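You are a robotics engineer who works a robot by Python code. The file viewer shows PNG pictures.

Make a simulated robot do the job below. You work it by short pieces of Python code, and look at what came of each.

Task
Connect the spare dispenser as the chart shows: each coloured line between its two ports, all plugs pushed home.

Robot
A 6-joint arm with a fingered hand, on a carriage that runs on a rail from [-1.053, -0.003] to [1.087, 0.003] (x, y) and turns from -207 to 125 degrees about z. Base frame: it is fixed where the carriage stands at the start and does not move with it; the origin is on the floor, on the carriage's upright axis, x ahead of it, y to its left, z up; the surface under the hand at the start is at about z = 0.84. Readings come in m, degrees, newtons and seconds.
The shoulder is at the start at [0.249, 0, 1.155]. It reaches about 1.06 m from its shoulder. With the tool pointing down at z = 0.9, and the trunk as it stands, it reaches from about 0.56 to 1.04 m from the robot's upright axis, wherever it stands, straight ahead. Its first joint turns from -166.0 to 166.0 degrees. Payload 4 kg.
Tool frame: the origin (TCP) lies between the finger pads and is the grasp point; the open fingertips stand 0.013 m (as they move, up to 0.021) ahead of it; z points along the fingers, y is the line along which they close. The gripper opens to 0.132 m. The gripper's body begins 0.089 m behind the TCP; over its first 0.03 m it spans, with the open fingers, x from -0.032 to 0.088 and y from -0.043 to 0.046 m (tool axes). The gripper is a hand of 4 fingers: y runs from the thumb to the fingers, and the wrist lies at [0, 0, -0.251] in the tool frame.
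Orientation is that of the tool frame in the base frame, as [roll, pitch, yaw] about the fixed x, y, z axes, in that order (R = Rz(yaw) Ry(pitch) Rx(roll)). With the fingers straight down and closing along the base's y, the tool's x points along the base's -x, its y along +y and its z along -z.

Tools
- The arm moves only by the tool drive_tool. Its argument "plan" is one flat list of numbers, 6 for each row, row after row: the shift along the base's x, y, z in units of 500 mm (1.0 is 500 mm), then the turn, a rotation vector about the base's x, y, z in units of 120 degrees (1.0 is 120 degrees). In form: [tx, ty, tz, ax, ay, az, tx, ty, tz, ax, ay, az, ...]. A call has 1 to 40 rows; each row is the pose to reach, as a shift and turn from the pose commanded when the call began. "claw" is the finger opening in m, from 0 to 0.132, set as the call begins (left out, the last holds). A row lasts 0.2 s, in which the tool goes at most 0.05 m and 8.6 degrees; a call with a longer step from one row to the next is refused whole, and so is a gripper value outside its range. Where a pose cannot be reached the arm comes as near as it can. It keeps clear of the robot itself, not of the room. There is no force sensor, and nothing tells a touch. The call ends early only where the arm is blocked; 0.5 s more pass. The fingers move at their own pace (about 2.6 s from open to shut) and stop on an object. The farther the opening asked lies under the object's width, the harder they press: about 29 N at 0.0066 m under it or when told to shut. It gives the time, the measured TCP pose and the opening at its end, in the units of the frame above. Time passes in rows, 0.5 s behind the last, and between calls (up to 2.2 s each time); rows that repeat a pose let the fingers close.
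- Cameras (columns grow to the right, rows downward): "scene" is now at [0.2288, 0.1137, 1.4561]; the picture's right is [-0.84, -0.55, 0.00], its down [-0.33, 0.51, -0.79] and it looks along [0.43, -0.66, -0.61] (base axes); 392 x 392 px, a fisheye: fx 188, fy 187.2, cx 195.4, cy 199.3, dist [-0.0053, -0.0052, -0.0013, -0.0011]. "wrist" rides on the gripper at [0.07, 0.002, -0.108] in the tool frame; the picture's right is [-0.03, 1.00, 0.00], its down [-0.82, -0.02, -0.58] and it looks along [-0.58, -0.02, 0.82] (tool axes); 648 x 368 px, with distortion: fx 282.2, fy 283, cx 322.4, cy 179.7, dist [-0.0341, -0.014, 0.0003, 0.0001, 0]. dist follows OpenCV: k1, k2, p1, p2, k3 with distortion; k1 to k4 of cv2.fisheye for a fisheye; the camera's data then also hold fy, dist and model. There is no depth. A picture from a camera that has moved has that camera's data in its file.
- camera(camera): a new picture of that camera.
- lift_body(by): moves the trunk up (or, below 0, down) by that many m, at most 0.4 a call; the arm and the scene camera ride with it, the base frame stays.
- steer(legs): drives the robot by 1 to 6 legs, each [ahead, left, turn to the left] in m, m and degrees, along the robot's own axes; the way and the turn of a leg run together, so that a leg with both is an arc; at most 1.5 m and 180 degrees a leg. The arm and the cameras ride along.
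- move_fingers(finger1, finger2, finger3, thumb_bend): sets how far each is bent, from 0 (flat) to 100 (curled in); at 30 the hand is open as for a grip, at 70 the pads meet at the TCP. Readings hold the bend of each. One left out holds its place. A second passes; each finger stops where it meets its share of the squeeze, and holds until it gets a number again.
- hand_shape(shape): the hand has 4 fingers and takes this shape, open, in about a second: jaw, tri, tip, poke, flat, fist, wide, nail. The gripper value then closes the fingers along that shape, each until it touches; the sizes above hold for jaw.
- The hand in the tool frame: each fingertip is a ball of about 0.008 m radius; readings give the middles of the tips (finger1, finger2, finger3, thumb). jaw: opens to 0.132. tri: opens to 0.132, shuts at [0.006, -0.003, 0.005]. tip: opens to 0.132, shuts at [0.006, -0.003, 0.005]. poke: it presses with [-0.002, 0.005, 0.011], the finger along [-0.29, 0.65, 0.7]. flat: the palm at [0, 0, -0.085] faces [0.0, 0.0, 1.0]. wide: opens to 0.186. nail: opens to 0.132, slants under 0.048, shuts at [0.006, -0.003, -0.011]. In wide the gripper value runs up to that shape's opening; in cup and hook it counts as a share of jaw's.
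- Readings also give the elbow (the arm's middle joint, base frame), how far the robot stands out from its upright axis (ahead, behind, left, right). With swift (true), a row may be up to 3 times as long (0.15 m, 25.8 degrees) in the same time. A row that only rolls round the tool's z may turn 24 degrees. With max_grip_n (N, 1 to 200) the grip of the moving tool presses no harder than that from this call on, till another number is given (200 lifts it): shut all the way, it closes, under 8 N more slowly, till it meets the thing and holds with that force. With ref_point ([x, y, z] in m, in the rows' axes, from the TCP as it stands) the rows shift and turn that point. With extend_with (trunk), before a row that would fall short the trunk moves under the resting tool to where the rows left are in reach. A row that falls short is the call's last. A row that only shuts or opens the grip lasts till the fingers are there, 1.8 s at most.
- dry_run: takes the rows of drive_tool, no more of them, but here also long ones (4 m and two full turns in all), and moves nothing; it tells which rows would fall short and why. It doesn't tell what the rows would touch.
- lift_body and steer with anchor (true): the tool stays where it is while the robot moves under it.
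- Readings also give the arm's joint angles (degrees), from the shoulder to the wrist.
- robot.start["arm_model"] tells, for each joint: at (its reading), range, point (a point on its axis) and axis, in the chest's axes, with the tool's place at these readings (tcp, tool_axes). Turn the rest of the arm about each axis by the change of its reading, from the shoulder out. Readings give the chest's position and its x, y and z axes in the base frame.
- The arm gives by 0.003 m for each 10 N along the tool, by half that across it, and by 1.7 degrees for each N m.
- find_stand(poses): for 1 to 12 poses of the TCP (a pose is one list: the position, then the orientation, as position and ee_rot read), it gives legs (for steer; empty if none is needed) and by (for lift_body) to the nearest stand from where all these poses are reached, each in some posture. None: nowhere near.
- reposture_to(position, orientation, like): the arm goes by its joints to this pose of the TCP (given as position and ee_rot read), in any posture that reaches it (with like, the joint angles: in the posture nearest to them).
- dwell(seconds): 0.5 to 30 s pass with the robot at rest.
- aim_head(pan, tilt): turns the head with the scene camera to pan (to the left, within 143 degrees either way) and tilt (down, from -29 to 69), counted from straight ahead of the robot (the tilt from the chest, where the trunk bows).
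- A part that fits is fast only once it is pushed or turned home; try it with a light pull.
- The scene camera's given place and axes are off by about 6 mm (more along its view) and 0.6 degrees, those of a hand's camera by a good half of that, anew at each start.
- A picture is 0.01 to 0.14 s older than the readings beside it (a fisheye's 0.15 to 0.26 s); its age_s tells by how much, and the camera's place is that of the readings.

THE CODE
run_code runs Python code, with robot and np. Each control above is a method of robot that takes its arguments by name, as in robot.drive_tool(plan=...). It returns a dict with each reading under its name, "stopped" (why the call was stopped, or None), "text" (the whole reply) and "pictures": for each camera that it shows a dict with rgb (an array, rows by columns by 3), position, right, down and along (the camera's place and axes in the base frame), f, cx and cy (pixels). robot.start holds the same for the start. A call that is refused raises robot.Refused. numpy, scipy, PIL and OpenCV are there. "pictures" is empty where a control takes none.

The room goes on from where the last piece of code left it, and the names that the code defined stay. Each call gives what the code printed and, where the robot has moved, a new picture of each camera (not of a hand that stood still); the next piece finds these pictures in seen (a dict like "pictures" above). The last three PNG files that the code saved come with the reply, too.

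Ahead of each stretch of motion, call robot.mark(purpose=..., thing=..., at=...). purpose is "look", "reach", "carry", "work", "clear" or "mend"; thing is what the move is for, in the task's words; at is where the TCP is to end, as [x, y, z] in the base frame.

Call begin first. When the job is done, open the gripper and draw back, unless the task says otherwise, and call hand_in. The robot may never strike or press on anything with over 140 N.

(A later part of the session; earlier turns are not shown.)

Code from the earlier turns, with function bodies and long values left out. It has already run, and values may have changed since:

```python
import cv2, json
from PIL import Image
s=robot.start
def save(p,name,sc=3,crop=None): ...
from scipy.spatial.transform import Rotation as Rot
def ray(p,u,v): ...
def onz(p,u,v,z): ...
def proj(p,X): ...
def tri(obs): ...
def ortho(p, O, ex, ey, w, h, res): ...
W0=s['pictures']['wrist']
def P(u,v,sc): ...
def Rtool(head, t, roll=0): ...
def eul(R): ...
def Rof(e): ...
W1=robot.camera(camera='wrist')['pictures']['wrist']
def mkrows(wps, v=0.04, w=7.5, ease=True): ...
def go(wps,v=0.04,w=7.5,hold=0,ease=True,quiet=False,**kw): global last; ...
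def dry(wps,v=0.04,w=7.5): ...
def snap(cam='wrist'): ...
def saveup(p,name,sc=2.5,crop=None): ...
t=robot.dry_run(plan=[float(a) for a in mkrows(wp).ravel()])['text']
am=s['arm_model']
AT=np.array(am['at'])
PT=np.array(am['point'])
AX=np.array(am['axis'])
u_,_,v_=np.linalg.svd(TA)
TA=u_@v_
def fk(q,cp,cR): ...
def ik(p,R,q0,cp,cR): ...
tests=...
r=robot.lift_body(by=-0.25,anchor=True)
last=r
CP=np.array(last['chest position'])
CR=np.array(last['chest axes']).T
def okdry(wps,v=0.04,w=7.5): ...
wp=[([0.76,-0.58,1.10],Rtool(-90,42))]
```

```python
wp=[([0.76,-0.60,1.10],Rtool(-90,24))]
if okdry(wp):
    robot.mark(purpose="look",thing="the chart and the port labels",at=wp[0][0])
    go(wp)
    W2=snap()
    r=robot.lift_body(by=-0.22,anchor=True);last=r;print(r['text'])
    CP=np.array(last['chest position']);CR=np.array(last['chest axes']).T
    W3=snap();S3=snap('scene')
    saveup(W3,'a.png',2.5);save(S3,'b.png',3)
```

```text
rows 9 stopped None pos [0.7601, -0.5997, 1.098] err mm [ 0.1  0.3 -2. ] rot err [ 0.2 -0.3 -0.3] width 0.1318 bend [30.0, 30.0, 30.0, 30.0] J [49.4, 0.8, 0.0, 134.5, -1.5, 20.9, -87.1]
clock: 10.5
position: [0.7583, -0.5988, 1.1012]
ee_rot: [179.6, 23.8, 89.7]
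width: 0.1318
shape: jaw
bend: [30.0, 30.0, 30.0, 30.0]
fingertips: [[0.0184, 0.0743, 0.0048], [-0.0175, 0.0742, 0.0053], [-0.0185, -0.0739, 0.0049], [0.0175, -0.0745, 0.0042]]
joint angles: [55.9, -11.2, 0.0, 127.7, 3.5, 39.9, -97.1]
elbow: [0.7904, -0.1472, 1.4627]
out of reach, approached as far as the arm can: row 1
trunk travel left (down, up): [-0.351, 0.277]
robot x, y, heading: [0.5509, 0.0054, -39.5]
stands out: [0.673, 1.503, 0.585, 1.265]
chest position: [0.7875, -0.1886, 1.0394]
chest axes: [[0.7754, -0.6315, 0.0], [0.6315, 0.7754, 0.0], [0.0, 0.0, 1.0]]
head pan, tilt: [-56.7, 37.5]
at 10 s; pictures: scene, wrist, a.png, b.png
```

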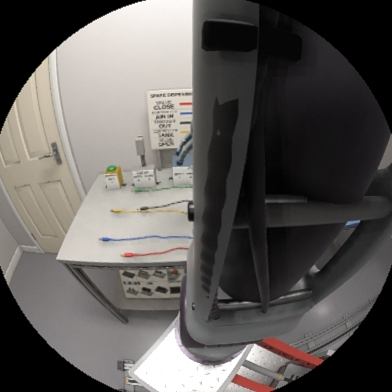

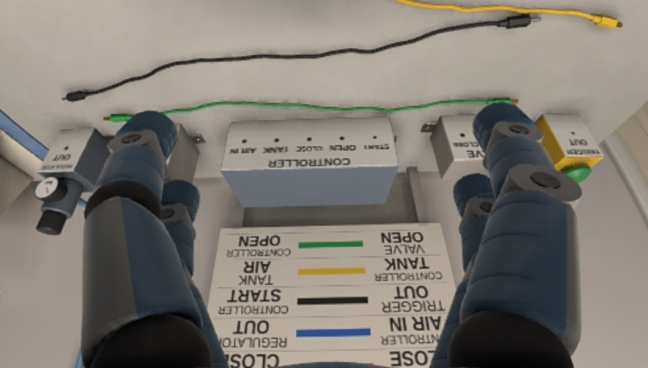

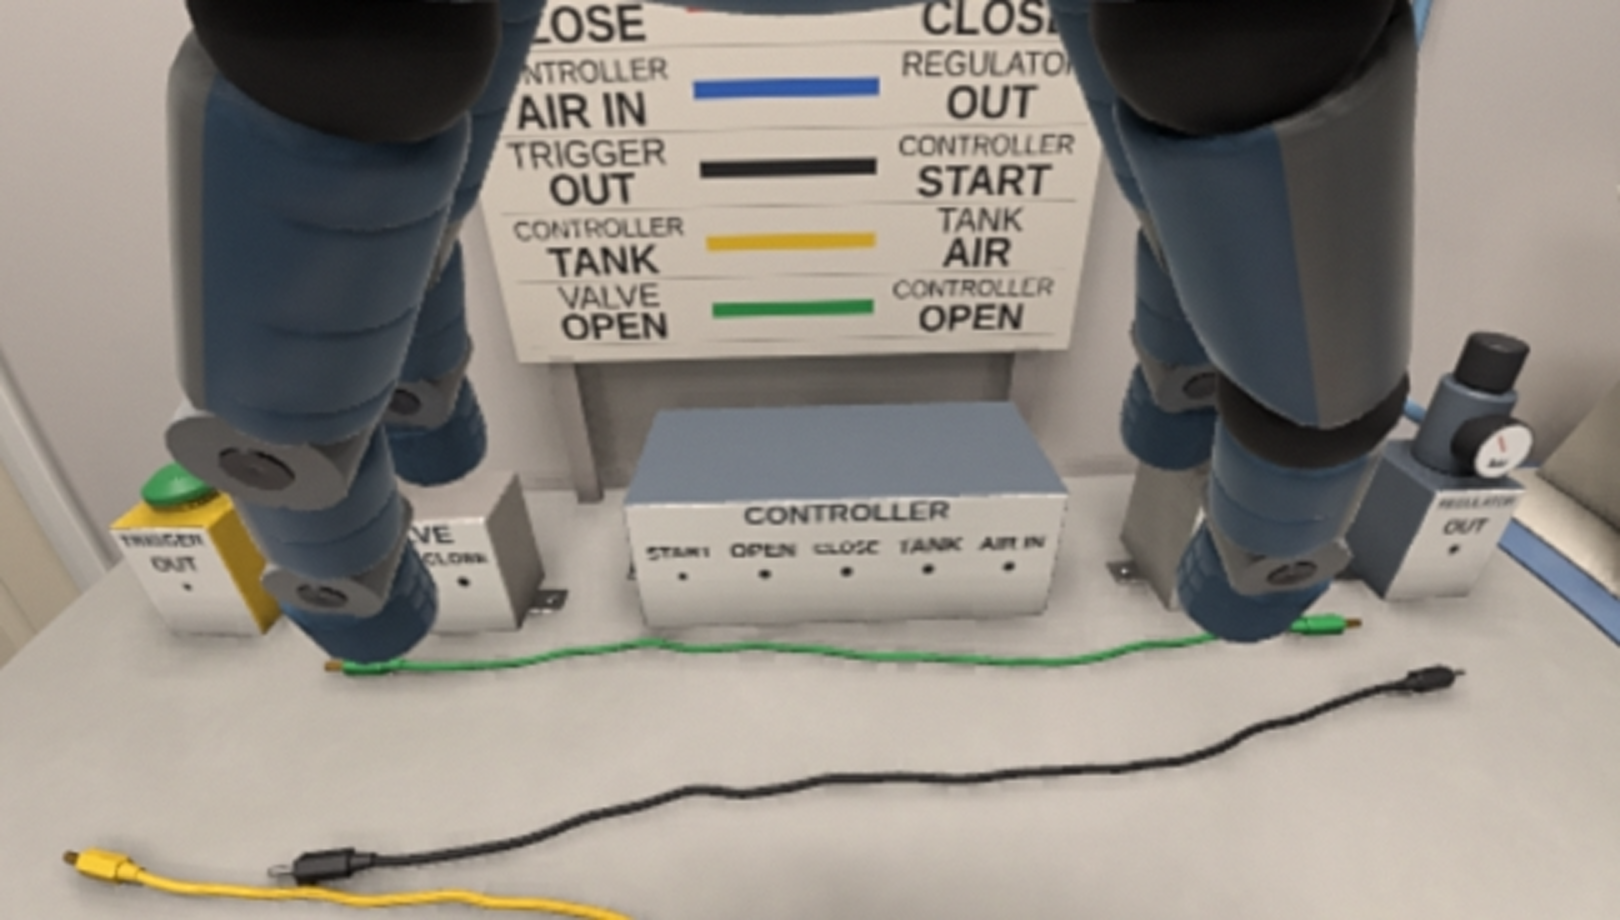

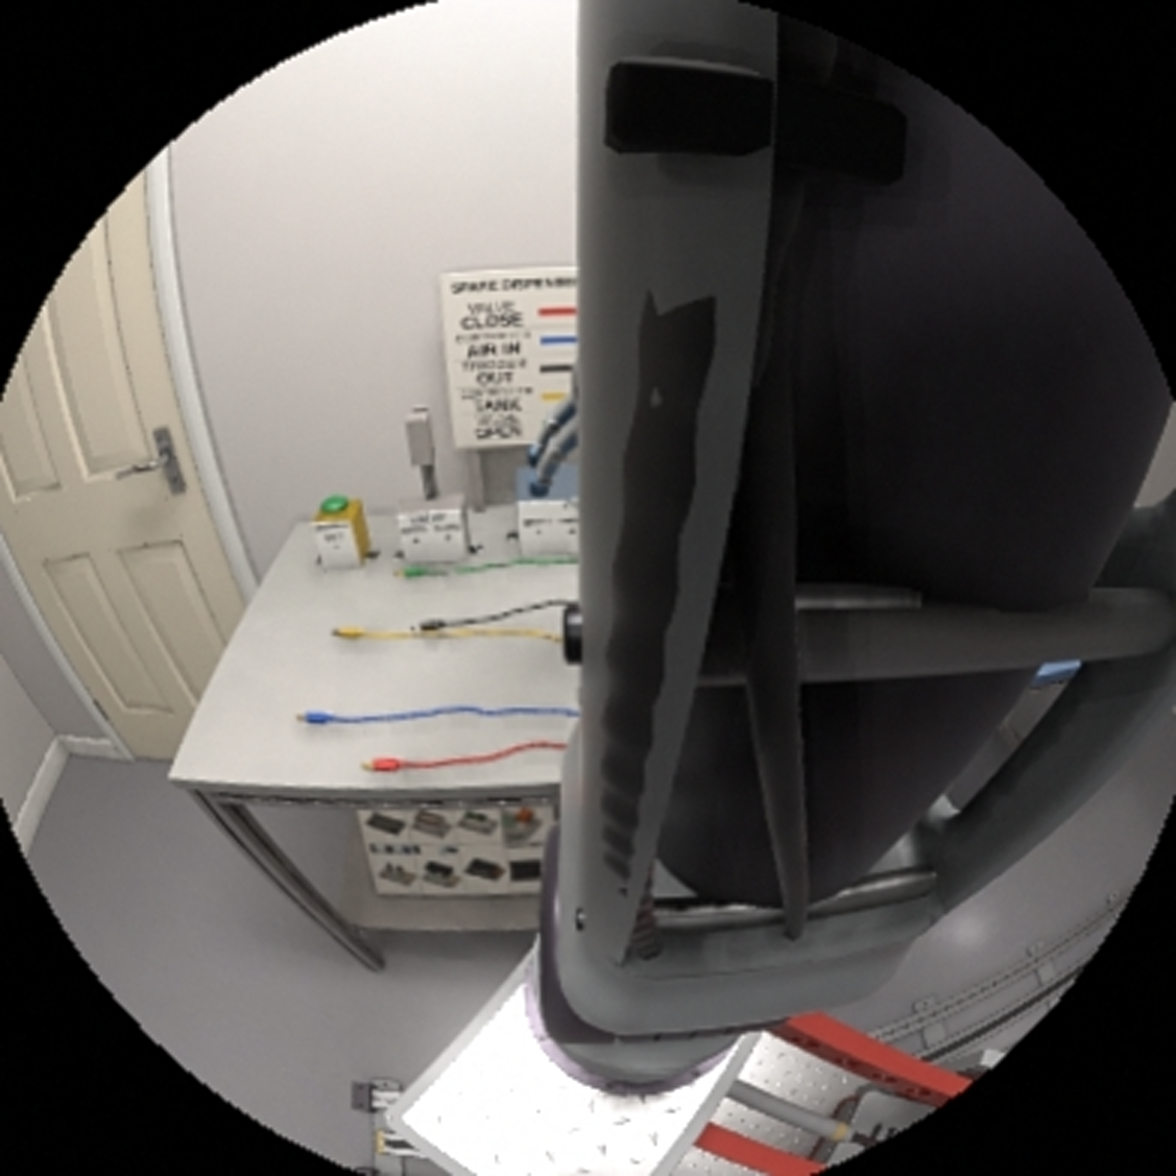

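```python
def blob(p,u,v,r=4):
    g=p['rgb'].astype(float).mean(2)
    for it in range(2):
        ui,vi=int(round(u)),int(round(v))
        w=g[vi-r:vi+r+1,ui-r:ui+r+1]
        bg=np.median(np.r_[w[0],w[-1],w[:,0],w[:,-1]])
        d=np.clip(bg-w-0.25*(bg-w.min()),0,None)
        yy,xx=np.mgrid[-r:r+1,-r:r+1]
        u=ui+(d*xx).sum()/d.sum();v=vi+(d*yy).sum()/d.sum()
    return u,v
def PU(u,v,sc=2.5): a,b=P(u,v,sc);return 647-a,367-b
obs={}
def add(n,p,uv,r=3): obs.setdefault(n,[]).append((p,*blob(p,*uv,r)))
for n,uv in dict(trig=(187,587),vclose=(463,582),start=(683,577),copen=(765,574),cclose=(846,571),ctank=(928,569),cair=(1009,567),reg=(1454,549)).items():
    add(n,W3,PU(*uv));add(n,W2,PU(*uv))
for n,uv in dict(reg=(174,254),cair=(584,551),ctank=(636,588),cclose=(684,622),copen=(730,654),start=(771,683),vclose=(870,750),vopen=(902,772),trig=(975,821)).items(): add(n,W1,P(*uv,2.5),2)
for n,uv in dict(reg=(85,208),tank=(204,428)).items(): add(n,W0,P(*uv,2.5))
for n,o in obs.items():
    if len(o)>1: print(n,*tri(o))
print(W2['position'],W3['position'])
im=ortho(W3,[1.3,-1.0,0.847],[-1,0,0],[0,1,0],1.1,0.45,0.0007); Image.fromarray(im).save('a.png')
im=ortho(W1,[1.3,-1.0,0.847],[-1,0,0],[0,1,0],1.1,0.6,0.0007); Image.fromarray(im).save('b.png')
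im=ortho(W3,[1.3,-0.85,1.1],[-1,0,0],[0,0,-1],1.1,0.3,0.0007); Image.fromarray(im).save('c.png')
```

```text
trig [ 1.1634 -0.8412  0.8826] [array([ 0.1, -0.6]), array([-0.4, -0.2]), array([-0. ,  0.6])]
vclose [ 0.9776 -0.8417  0.8829] [array([-0.1, -0.6]), array([-0.2, -0.2]), array([-0.1,  0.6])]
start [ 0.8379 -0.8429  0.8824] [array([-0.1, -0.5]), array([-0.1, -0.2]), array([-0.2,  0.6])]
copen [ 0.7856 -0.842   0.8834] [array([-0.1, -0.5]), array([-0.1, -0.1]), array([-0.1,  0.4])]
cclose [ 0.7336 -0.8423  0.8835] [array([-0.1, -0.4]), array([-0.1, -0. ]), array([-0.1,  0.4])]
ctank [ 0.6816 -0.8421  0.8838] [array([-0.1, -0.4]), array([-0.1, -0.1]), array([-0.2,  0.4])]
cair [ 0.6296 -0.8421  0.884 ] [array([-0.1, -0.3]), array([-0.,  0.]), array([-0.1,  0.3])]
reg [ 0.3228 -0.8438  0.8844] [array([0.2, 0.1]), array([0. , 0.4]), array([-0.5,  0. ]), array([ 1. , -0.1])]
[ 0.7607 -0.4915  1.1692] [ 0.7606 -0.4921  1.1706]
at 10 s; pictures: a.png, b.png, c.png
```

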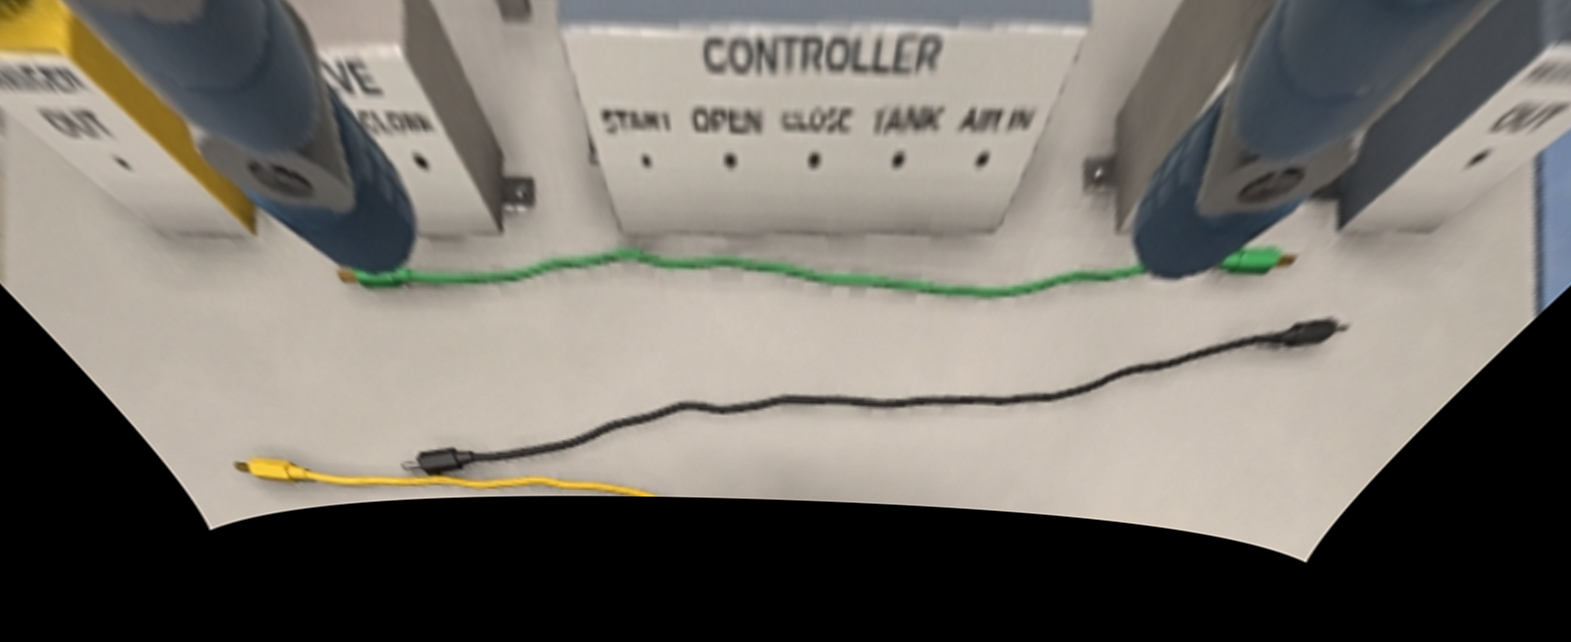

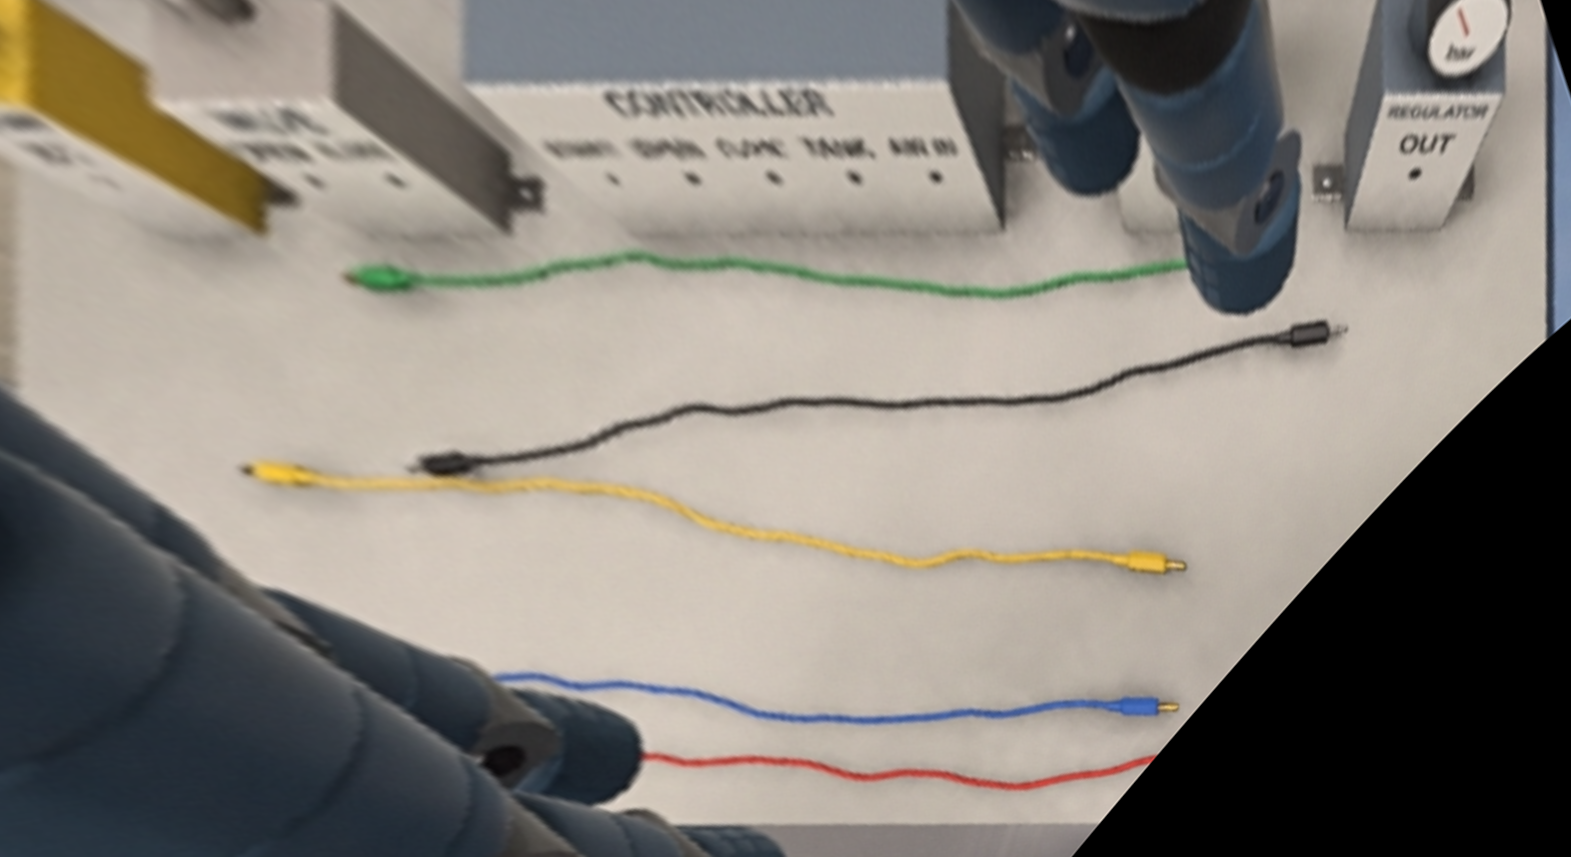

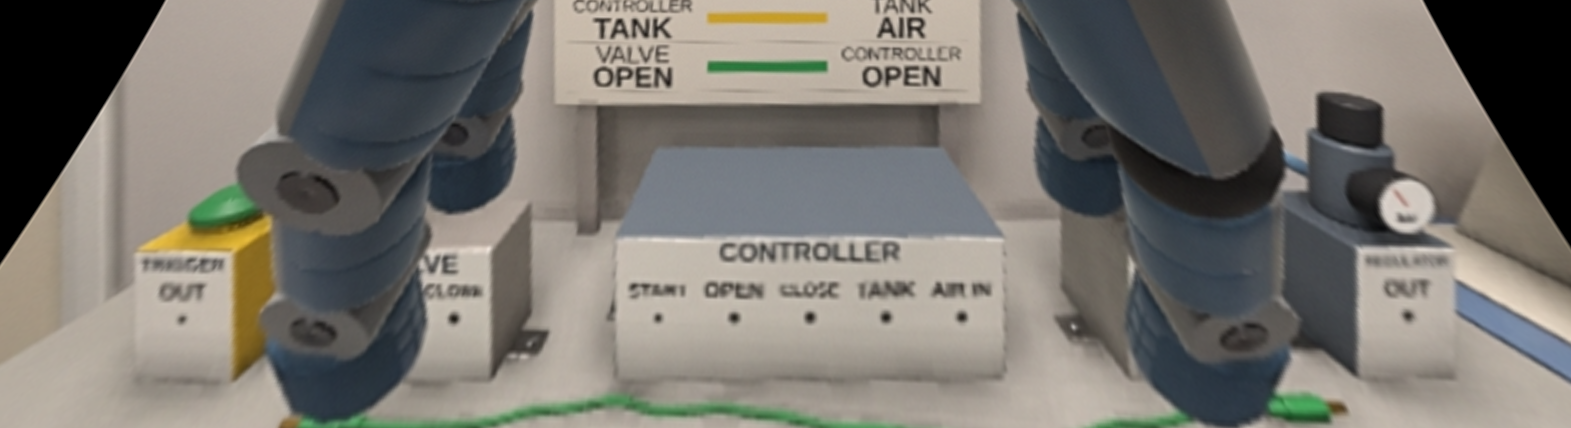

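```python
robot.mark(purpose="reach",thing="first plug: shape the hand to a fingertip pinch",at=[0.758,-0.599,1.101])
r=robot.hand_shape(shape='tip');last=r;print(r['text'])
W4=snap();saveup(W4,'a.png',2.5)
```

```text
clock: 11.4
position: [0.7585, -0.5988, 1.1009]
ee_rot: [179.7, 23.8, 89.7]
width: 0.1318
shape: tip
bend: [30.0, 30.0, 30.0, 30.0]
fingertips: [[0.0184, 0.0743, 0.0048], [-0.0175, 0.0742, 0.0053], [-0.0185, -0.0739, 0.0049], [0.0175, -0.0745, 0.0042]]
joint angles: [55.9, -11.1, 0.0, 127.7, 3.4, 39.8, -97.1]
elbow: [0.7904, -0.1472, 1.4627]
trunk travel left (down, up): [-0.351, 0.277]
robot x, y, heading: [0.5509, 0.0053, -39.5]
stands out: [0.673, 1.503, 0.585, 1.265]
chest position: [0.7876, -0.1886, 1.0394]
chest axes: [[0.7754, -0.6315, 0.0], [0.6315, 0.7754, 0.0], [0.0, 0.0, 1.0]]
head pan, tilt: [-56.7, 37.5]
at 11 s; pictures: scene, wrist, a.png
```

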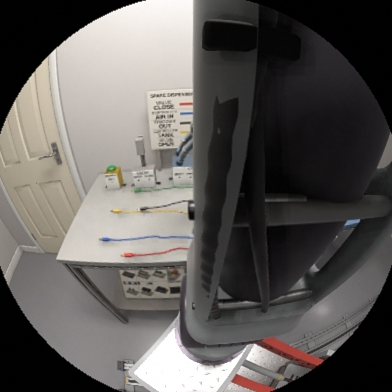

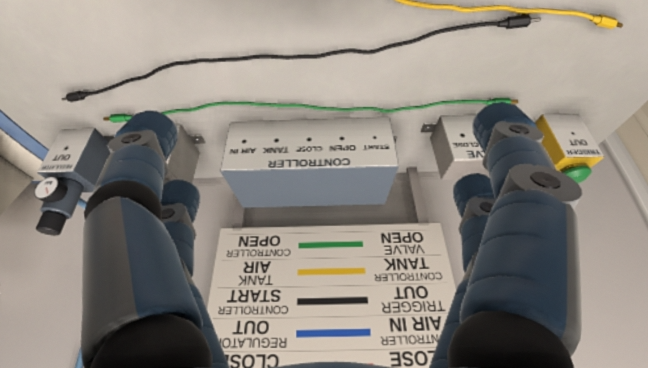

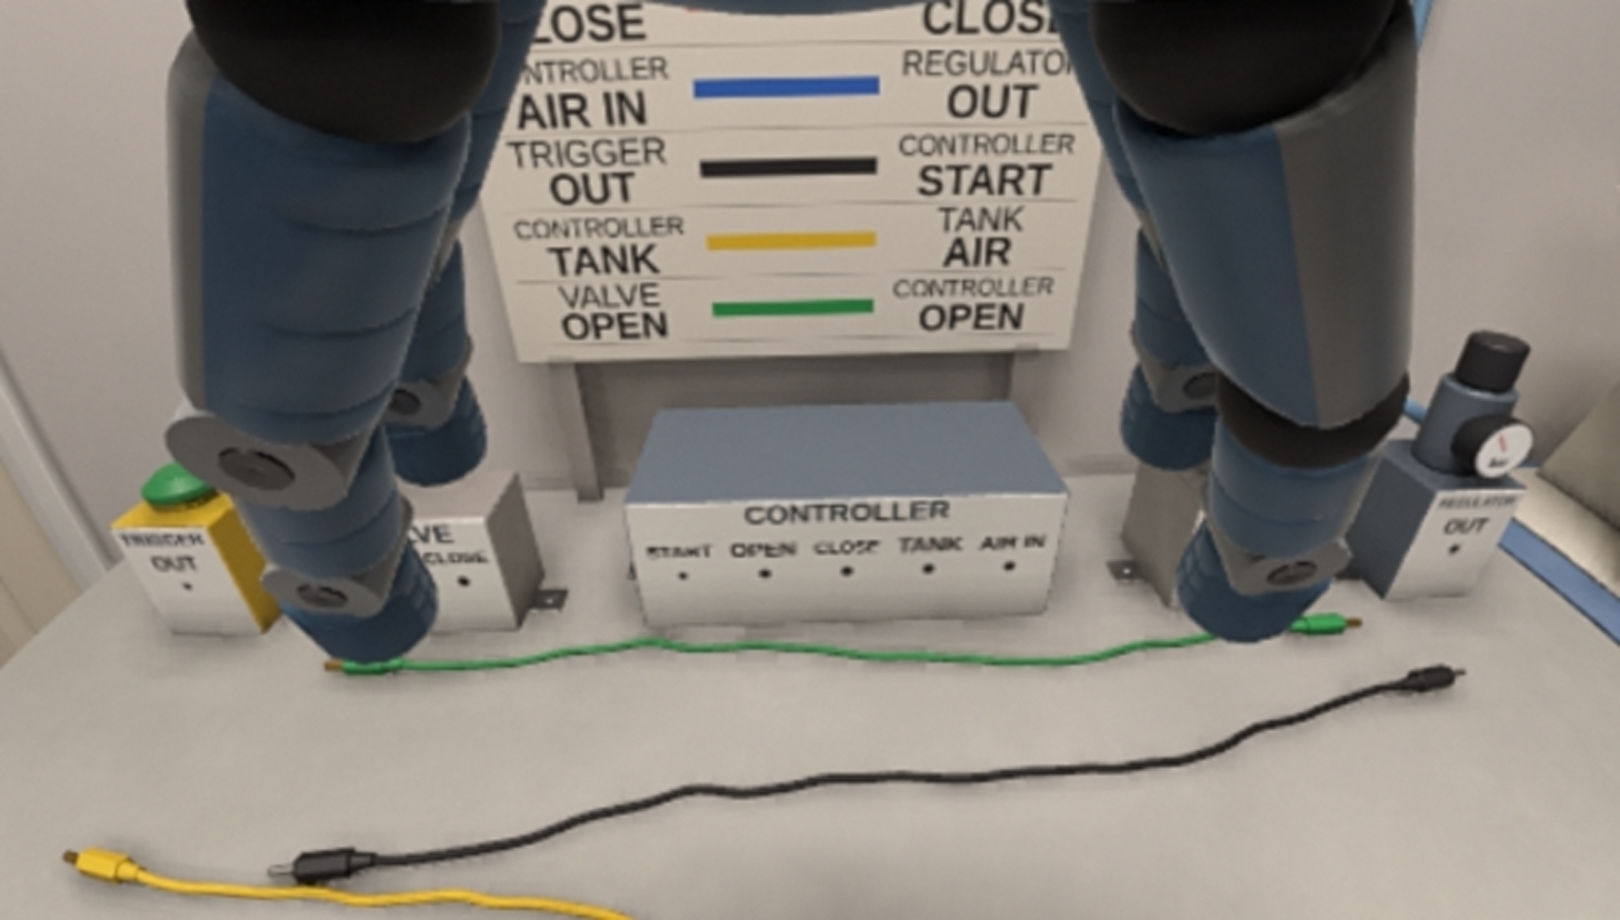

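```python
st={'p':np.array(last['position']),'R':Rof(last['ee_rot'])}
wp=[([0.40,-0.745,1.10],Rtool(-170,20))]
if okdry(wp):
    robot.mark(purpose="reach",thing="near plug of the black line",at=[0.385,-0.767,0.85])
    go(wp,claw=0.03,hold=0)
    r=robot.lift_body(by=-0.14);last=r;print(r['text'])
    CP=np.array(last['chest position']);CR=np.array(last['chest axes']).T
    W5=snap();S5=snap('scene')
    saveup(W5,'a.png',2.5);save(S5,'b.png',3)
```

```text
rows 13 stopped None pos [0.4006, -0.7469, 1.0998] err mm [ 0.6 -1.9 -0.2] rot err [ 0.2 -0.3 -0.1] width 0.0292 bend [61.0, 61.0, 61.0, 61.0] J [79.9, 30.3, 0.0, 73.2, -16.8, 65.1, -33.4]
clock: 16.7
position: [0.4019, -0.7454, 0.96]
ee_rot: [-179.9, 19.8, 10.0]
width: 0.0292
shape: tip
bend: [61.0, 61.0, 61.0, 61.0]
fingertips: [[0.0183, 0.0225, 0.0053], [-0.0184, 0.0231, 0.0046], [-0.018, -0.0231, 0.0061], [0.0182, -0.0231, 0.0047]]
joint angles: [81.7, 29.6, 0.0, 74.2, -16.6, 64.1, -35.1]
elbow: [0.6752, -0.4113, 1.2448]
trunk travel left (down, up): [-0.211, 0.417]
robot x, y, heading: [0.5509, 0.0054, -39.5]
stands out: [0.673, 1.503, 0.585, 1.265]
chest position: [0.8029, -0.2014, 0.8978]
chest axes: [[0.7754, -0.6315, 0.0], [0.6315, 0.7754, 0.0], [0.0, 0.0, 1.0]]
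head pan, tilt: [-56.7, 37.5]
at 17 s; pictures: scene, wrist, a.png, b.png
```

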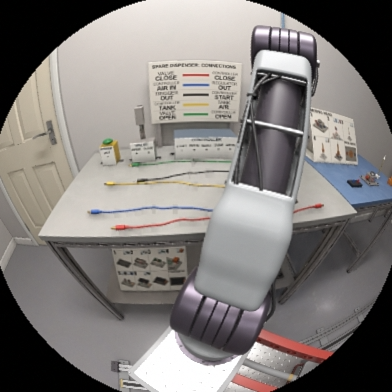

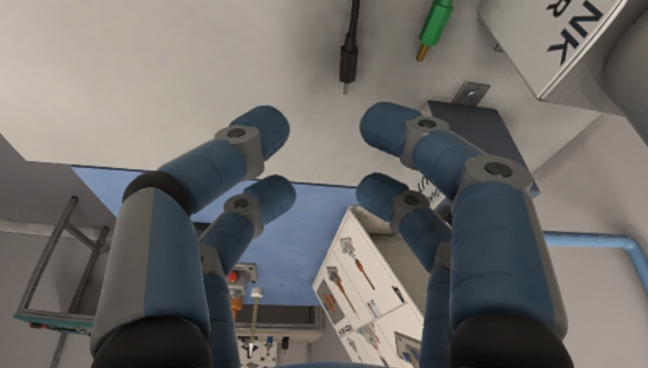

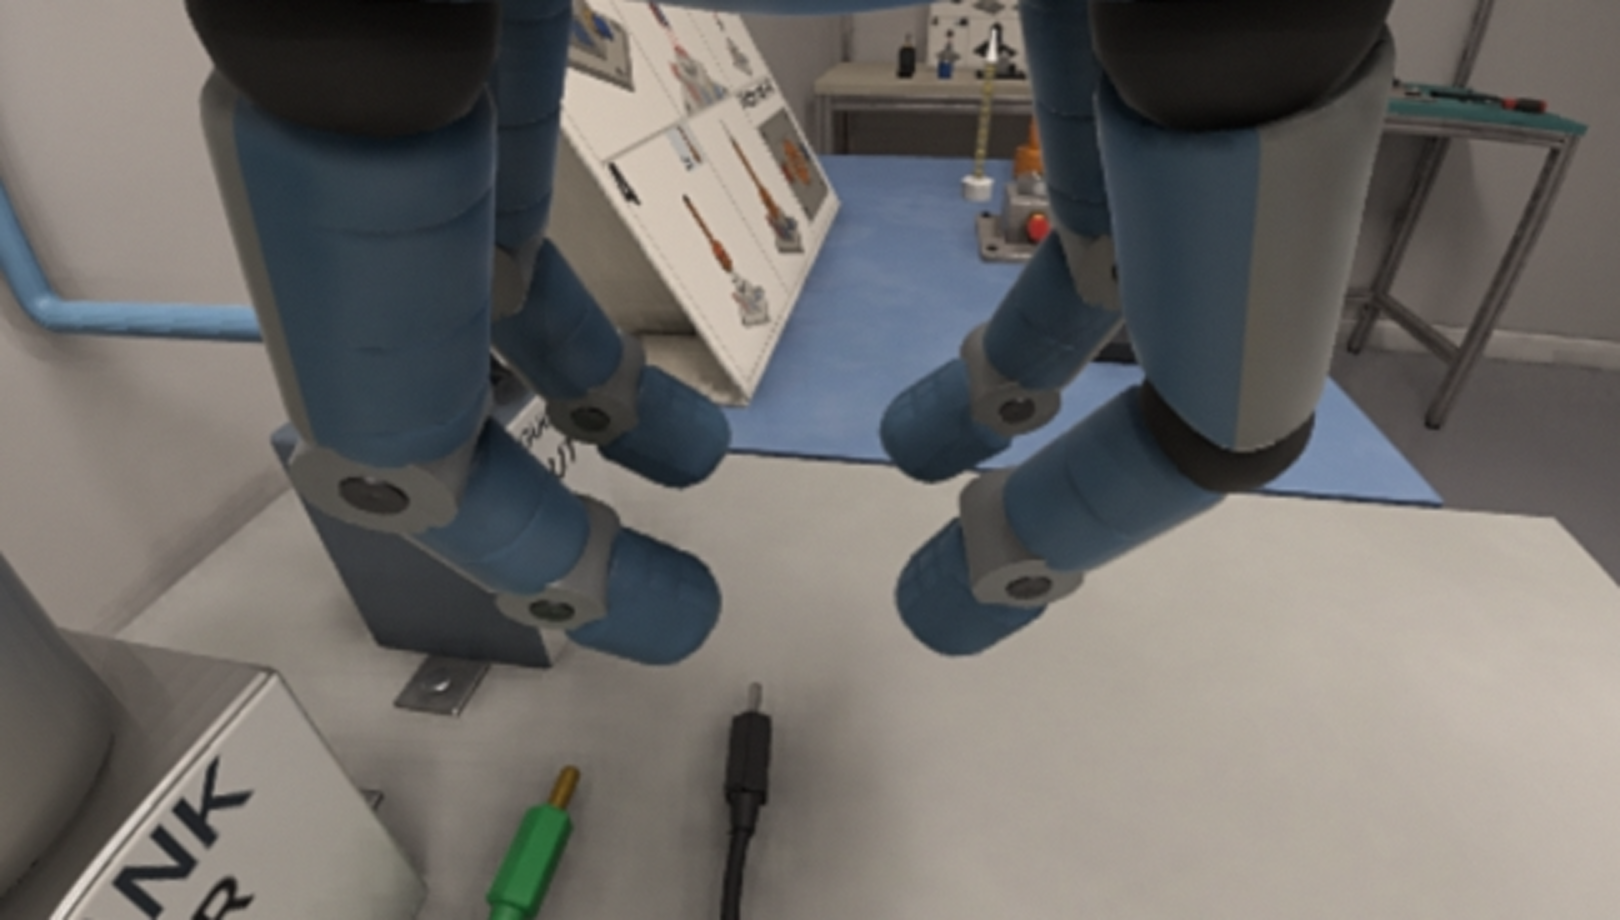

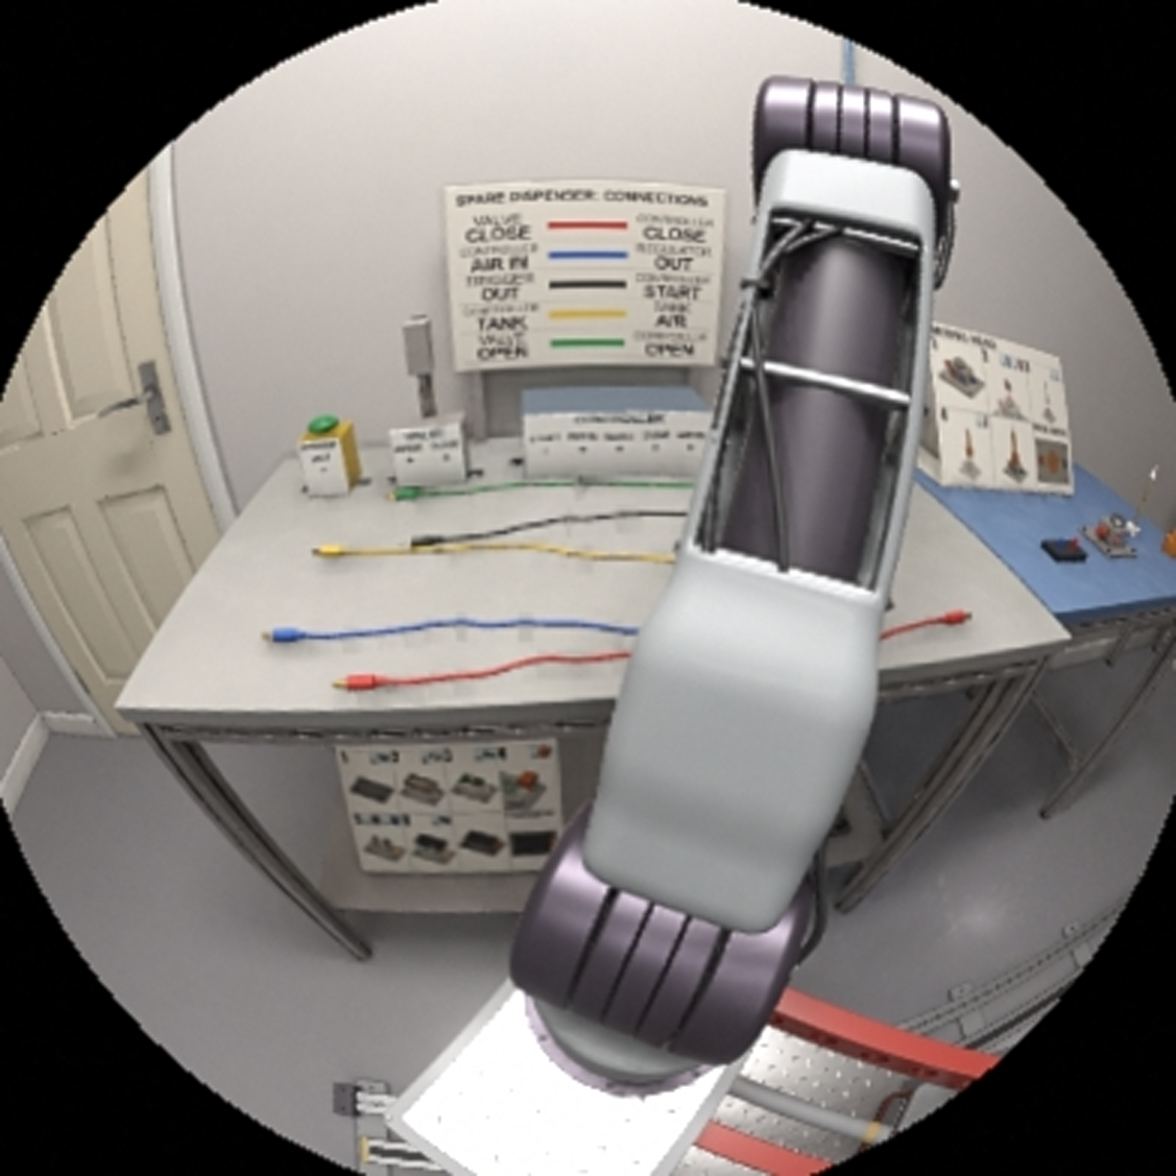

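```python
def grid(im,O,res,step,sx,sy,lab=True):
    im=np.ascontiguousarray(im);H,W=im.shape[:2]
    for k in range(-400,400):
        v=k*step
        c=int(round((v-O[0])*sx/res))
        if 0<=c<W: cv2.line(im,(c,0),(c,12),(255,0,0),1);cv2.putText(im,'%.2f'%v,(c+2,24),0,0.4,(255,0,0),1)
        r_=int(round((v-O[1])*sy/res))
        if 0<=r_<H: cv2.line(im,(0,r_),(12,r_),(255,0,0),1);cv2.putText(im,'%.2f'%v,(14,r_+4),0,0.4,(255,0,0),1)
    return im
def top(p,cx,cy,z,w=0.12,h=0.09,res=0.0001,step=0.01):
    O=[cx+w/2,cy-h/2,z]
    return grid(ortho(p,O,[-1,0,0],[0,1,0],w,h,res),O,res,step,-1,1)
Image.fromarray(top(W5,0.41,-0.80,0.846,0.14,0.11)).save('a.png')
save(W5,'b.png',8,(320,0,500,110))
for n,a,b in [('blk tip',PU(755,686),PU(1464,673)),('grn tip',PU(571,770),PU(1361,623)),('reg corner',PU(552,667),PU(1385,599))]:
    print(n,tri([(W5,*a),(W3,*b)]))
print(tri([(W5,*PU(755,686)),(W3,*PU(1464,673)),(W1,*P(322,193,2.5))]))
print(tri([(W5,*PU(552,667)),(W3,*PU(1385,599)),(W1,*P(270,270,2.5))]))
```

```text
blk tip (array([ 0.3571, -0.7714,  0.8451]), [array([-1. ,  1.2]), array([0.9, 0.1])])
grn tip (array([ 0.3968, -0.8171,  0.848 ]), [array([-1.9,  1.1]), array([1. , 0.4])])
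reg corner (array([ 0.3605, -0.8409,  0.8456]), [array([-1.3,  0.8]), array([0.8, 0.3])])
(array([ 0.3575, -0.771 ,  0.8453]), [array([-1.2,  0.8]), array([ 0.9, -0. ]), array([-0.3,  0.1])])
(array([ 0.3587, -0.8424,  0.844 ]), [array([-1. ,  1.4]), array([0.8, 0.2]), array([ 0.3, -0. ])])
at 17 s; pictures: a.png, b.png
```

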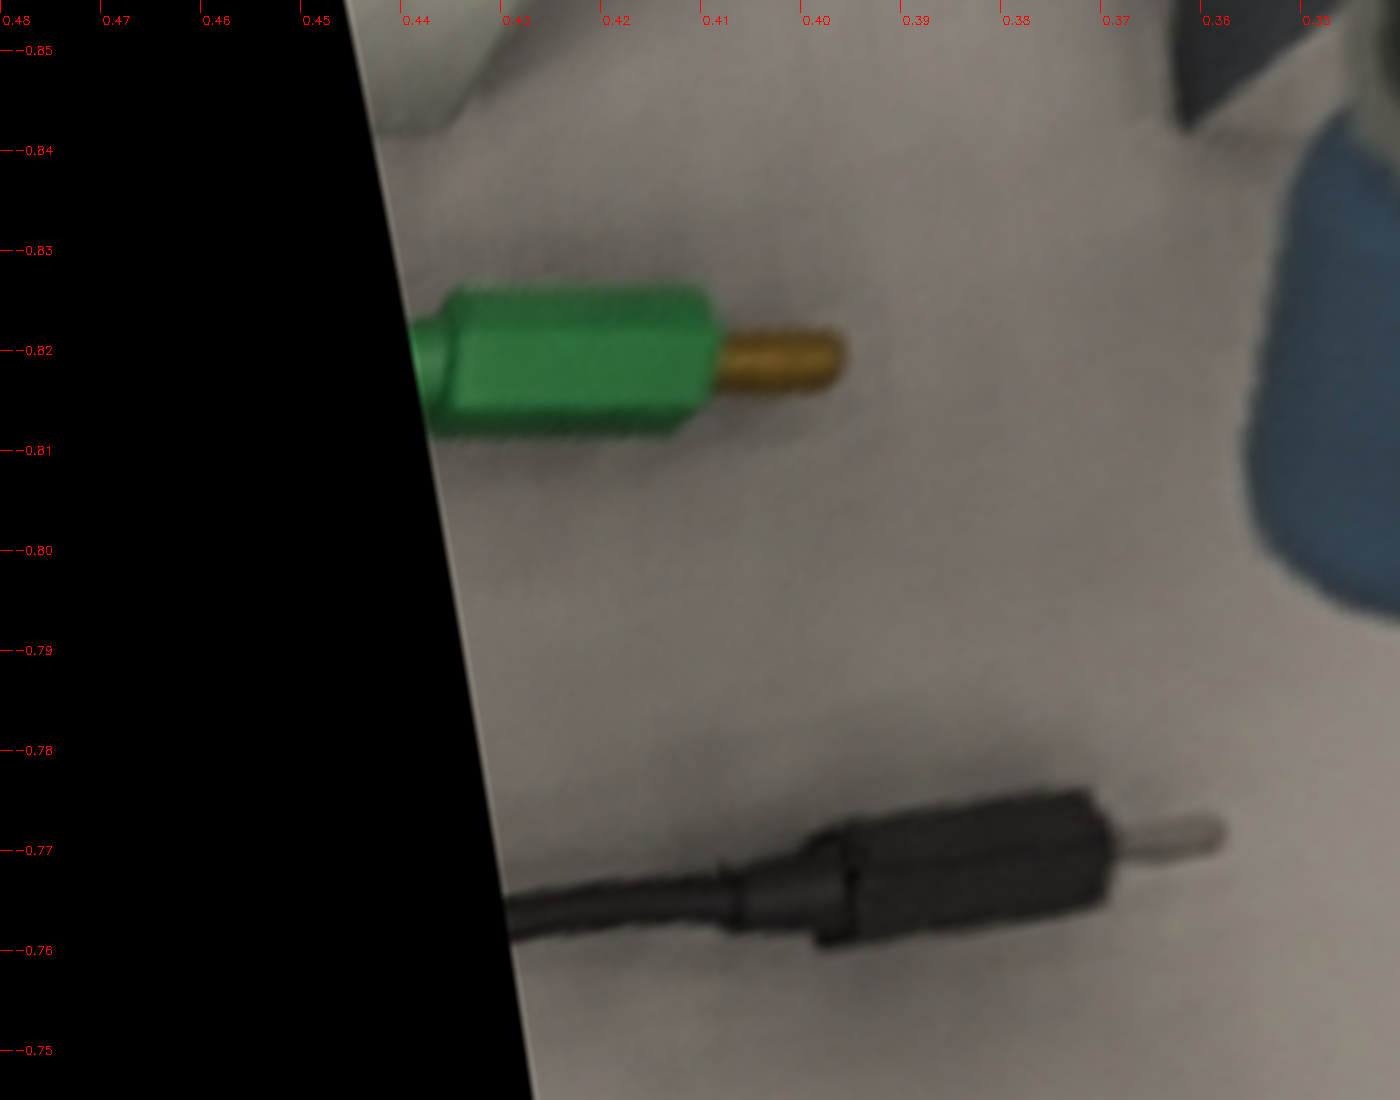

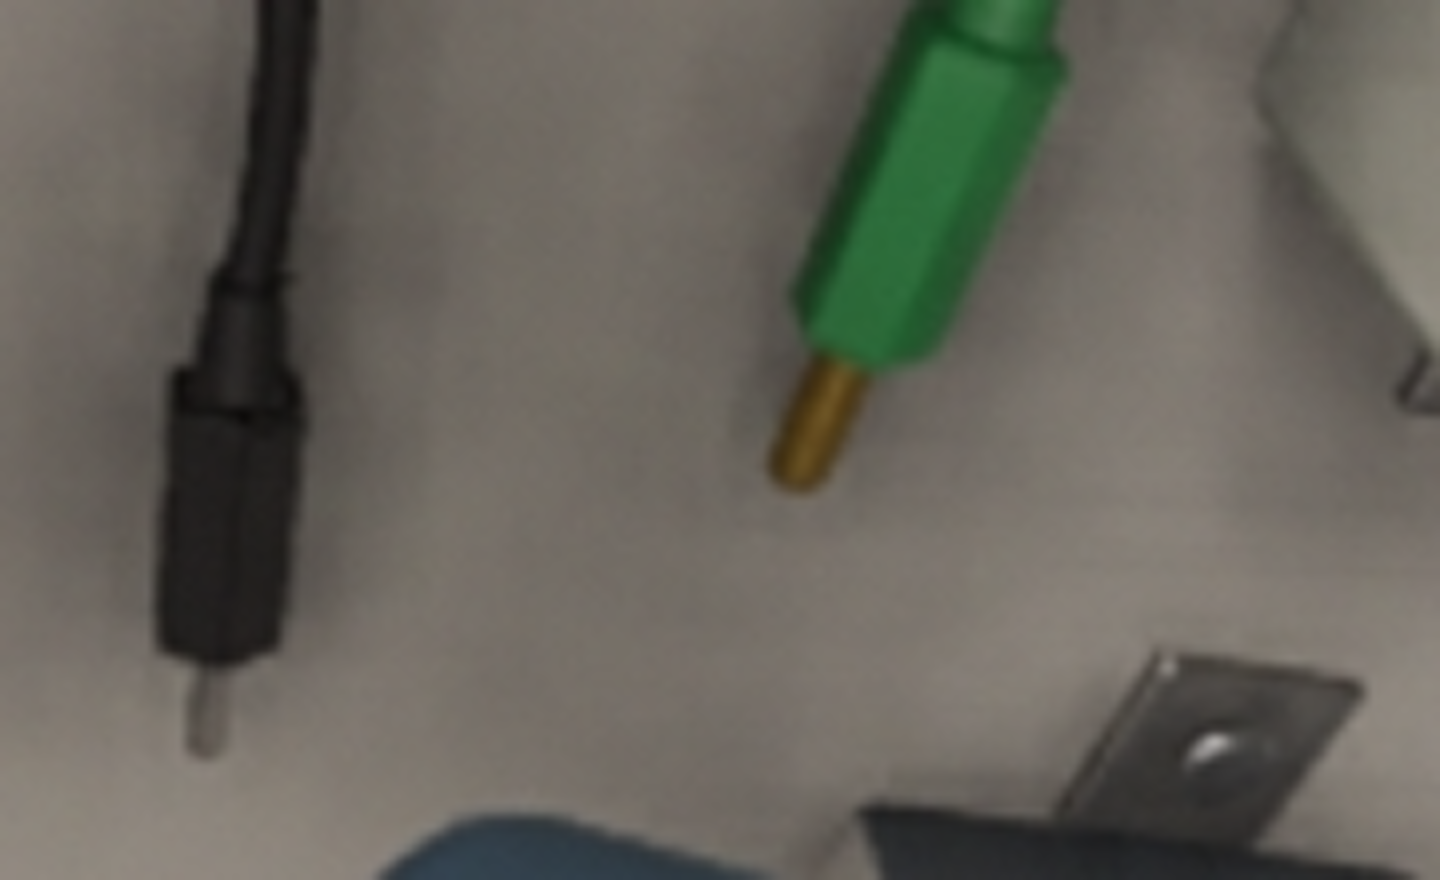

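```python
def toolcam(p):
    q=dict(p);R=p['tR'];q['position']=R.T@(p['position']-p['tp'])
    for k in ('right','down','along'): q[k]=R.T@p[k]
    return q
for p in (W2,W3,W4,W5):
    q=toolcam(p);print(q['position'],q['right'],q['down'],q['along'])
print(robot.camera(camera='wrist')['text'])
C=toolcam(W5);C2=dict(C);C2['position']=C['position']+[0.036,0,0]
for a,b in [((552,608),(589,418)),((1028,587),(1017,409))]:
    print(tri([(C,*PU(*a)),(C2,*PU(*b))]))
o,d=ray(C,*PU(373,493));print('mid disc',[o+d*(x-o[0])/d[0] for x in (0.028,0.030,0.032)])
im=cv2.resize(W5['rgb'],None,fx=4,fy=4,interpolation=cv2.INTER_CUBIC)
for t_ in last['fingertips']:
    uv=proj(C,t_)[0];dep=(np.array(t_)-C['position'])@C['along']
    cv2.circle(im,tuple(int(x) for x in (uv+.5)*4),int(4*282*0.008/dep),(255,255,0),1)
Image.fromarray(im[300:1200,600:2100]).save('a.png')
```

```text
[ 0.0703  0.0004 -0.1088] [-0.0221  0.9998  0.001 ] [-0.8161 -0.0175 -0.5774] [-0.5774 -0.0137  0.8164]
[ 0.0696  0.0025 -0.1065] [-0.0244  0.9997  0.003 ] [-0.8164 -0.0182 -0.5772] [-0.577  -0.0166  0.8166]
[ 0.0696  0.0023 -0.1066] [-0.0242  0.9997  0.0013] [-0.8165 -0.019  -0.5771] [-0.5769 -0.0151  0.8167]
[ 0.0695  0.0023 -0.1063] [-0.0257  0.9997  0.002 ] [-0.8177 -0.0199 -0.5752] [-0.5751 -0.0164  0.818 ]
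taken
(array([ 0.0257,  0.0394, -0.0098]), [array([0.1, 0.1]), array([-0.1,  0. ])])
(array([ 0.022 , -0.0357, -0.0054]), [array([-6.5,  0.1]), array([ 5.5, -0.4])])
mid disc [array([ 0.028 ,  0.0477, -0.0445]), array([ 0.03  ,  0.0455, -0.0475]), array([ 0.032 ,  0.0433, -0.0504])]
at 17 s; pictures: a.png
```

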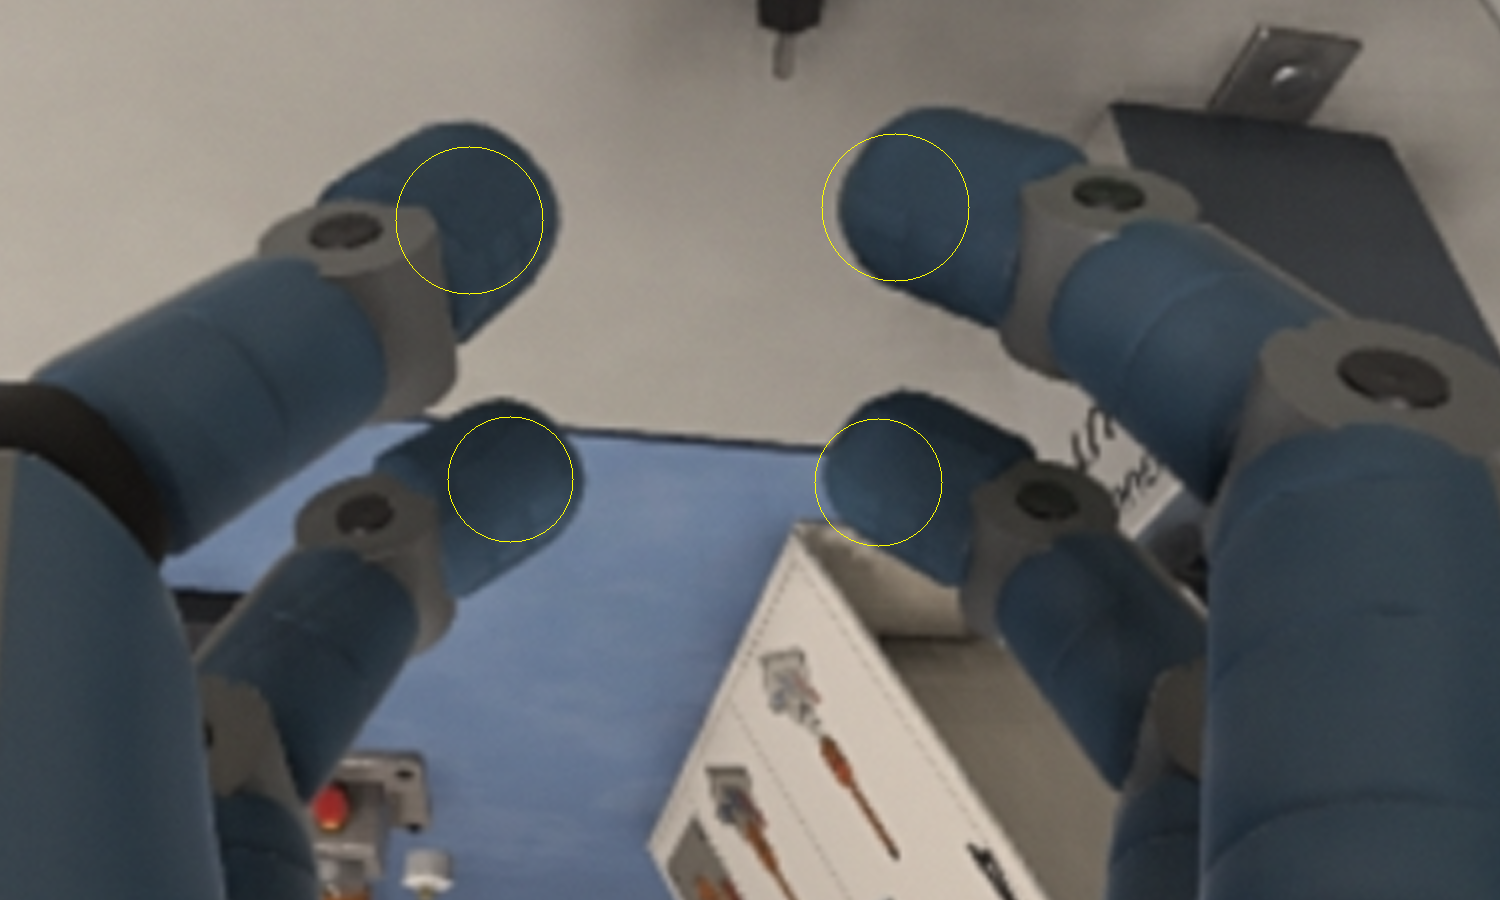

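```python
st={'p':np.array(last['position']),'R':Rof(last['ee_rot'])}
ZT=0.841
def tcp_for(pinch,head,z):
    f=np.array([np.cos(np.radians(head)),np.sin(np.radians(head))]);return np.r_[np.array(pinch[:2])-0.018*f,z]
hd=-172.3
pg=tcp_for([0.388,-0.7677],hd,ZT+0.013)
wp=[(pg+[0,0,0.03],Rtool(hd,0))]
if okdry(wp):
    go(wp,v=0.025,w=5,claw=0.028)
    W6=snap();saveup(W6,'a.png',2.5)
    Image.fromarray(top(W6,0.40,-0.785,0.847,0.12,0.09)).save('b.png')
    q=toolcam(W6);print(q['position'],q['right'],q['down'],q['along'],last['fingertips'])
```

```text
rows 6 stopped None pos [0.4047, -0.7668, 0.8817] err mm [-1.1 -1.5 -2.3] rot err [0.1 0.  0. ] width 0.0273 bend [61.0, 61.0, 61.0, 62.0] J [85.9, 42.6, 0.0, 61.1, -0.1, 76.4, -42.7]
[ 0.0702  0.0013 -0.1079] [-0.0257  0.9997  0.0006] [-0.8149 -0.0206 -0.5791] [-0.579  -0.0152  0.8152] [[0.0179, 0.0229, 0.0053], [-0.0186, 0.0226, 0.0053], [-0.0179, -0.0212, 0.0049], [0.0189, -0.0214, 0.0053]]
at 18 s; pictures: scene, wrist, a.png, b.png
```

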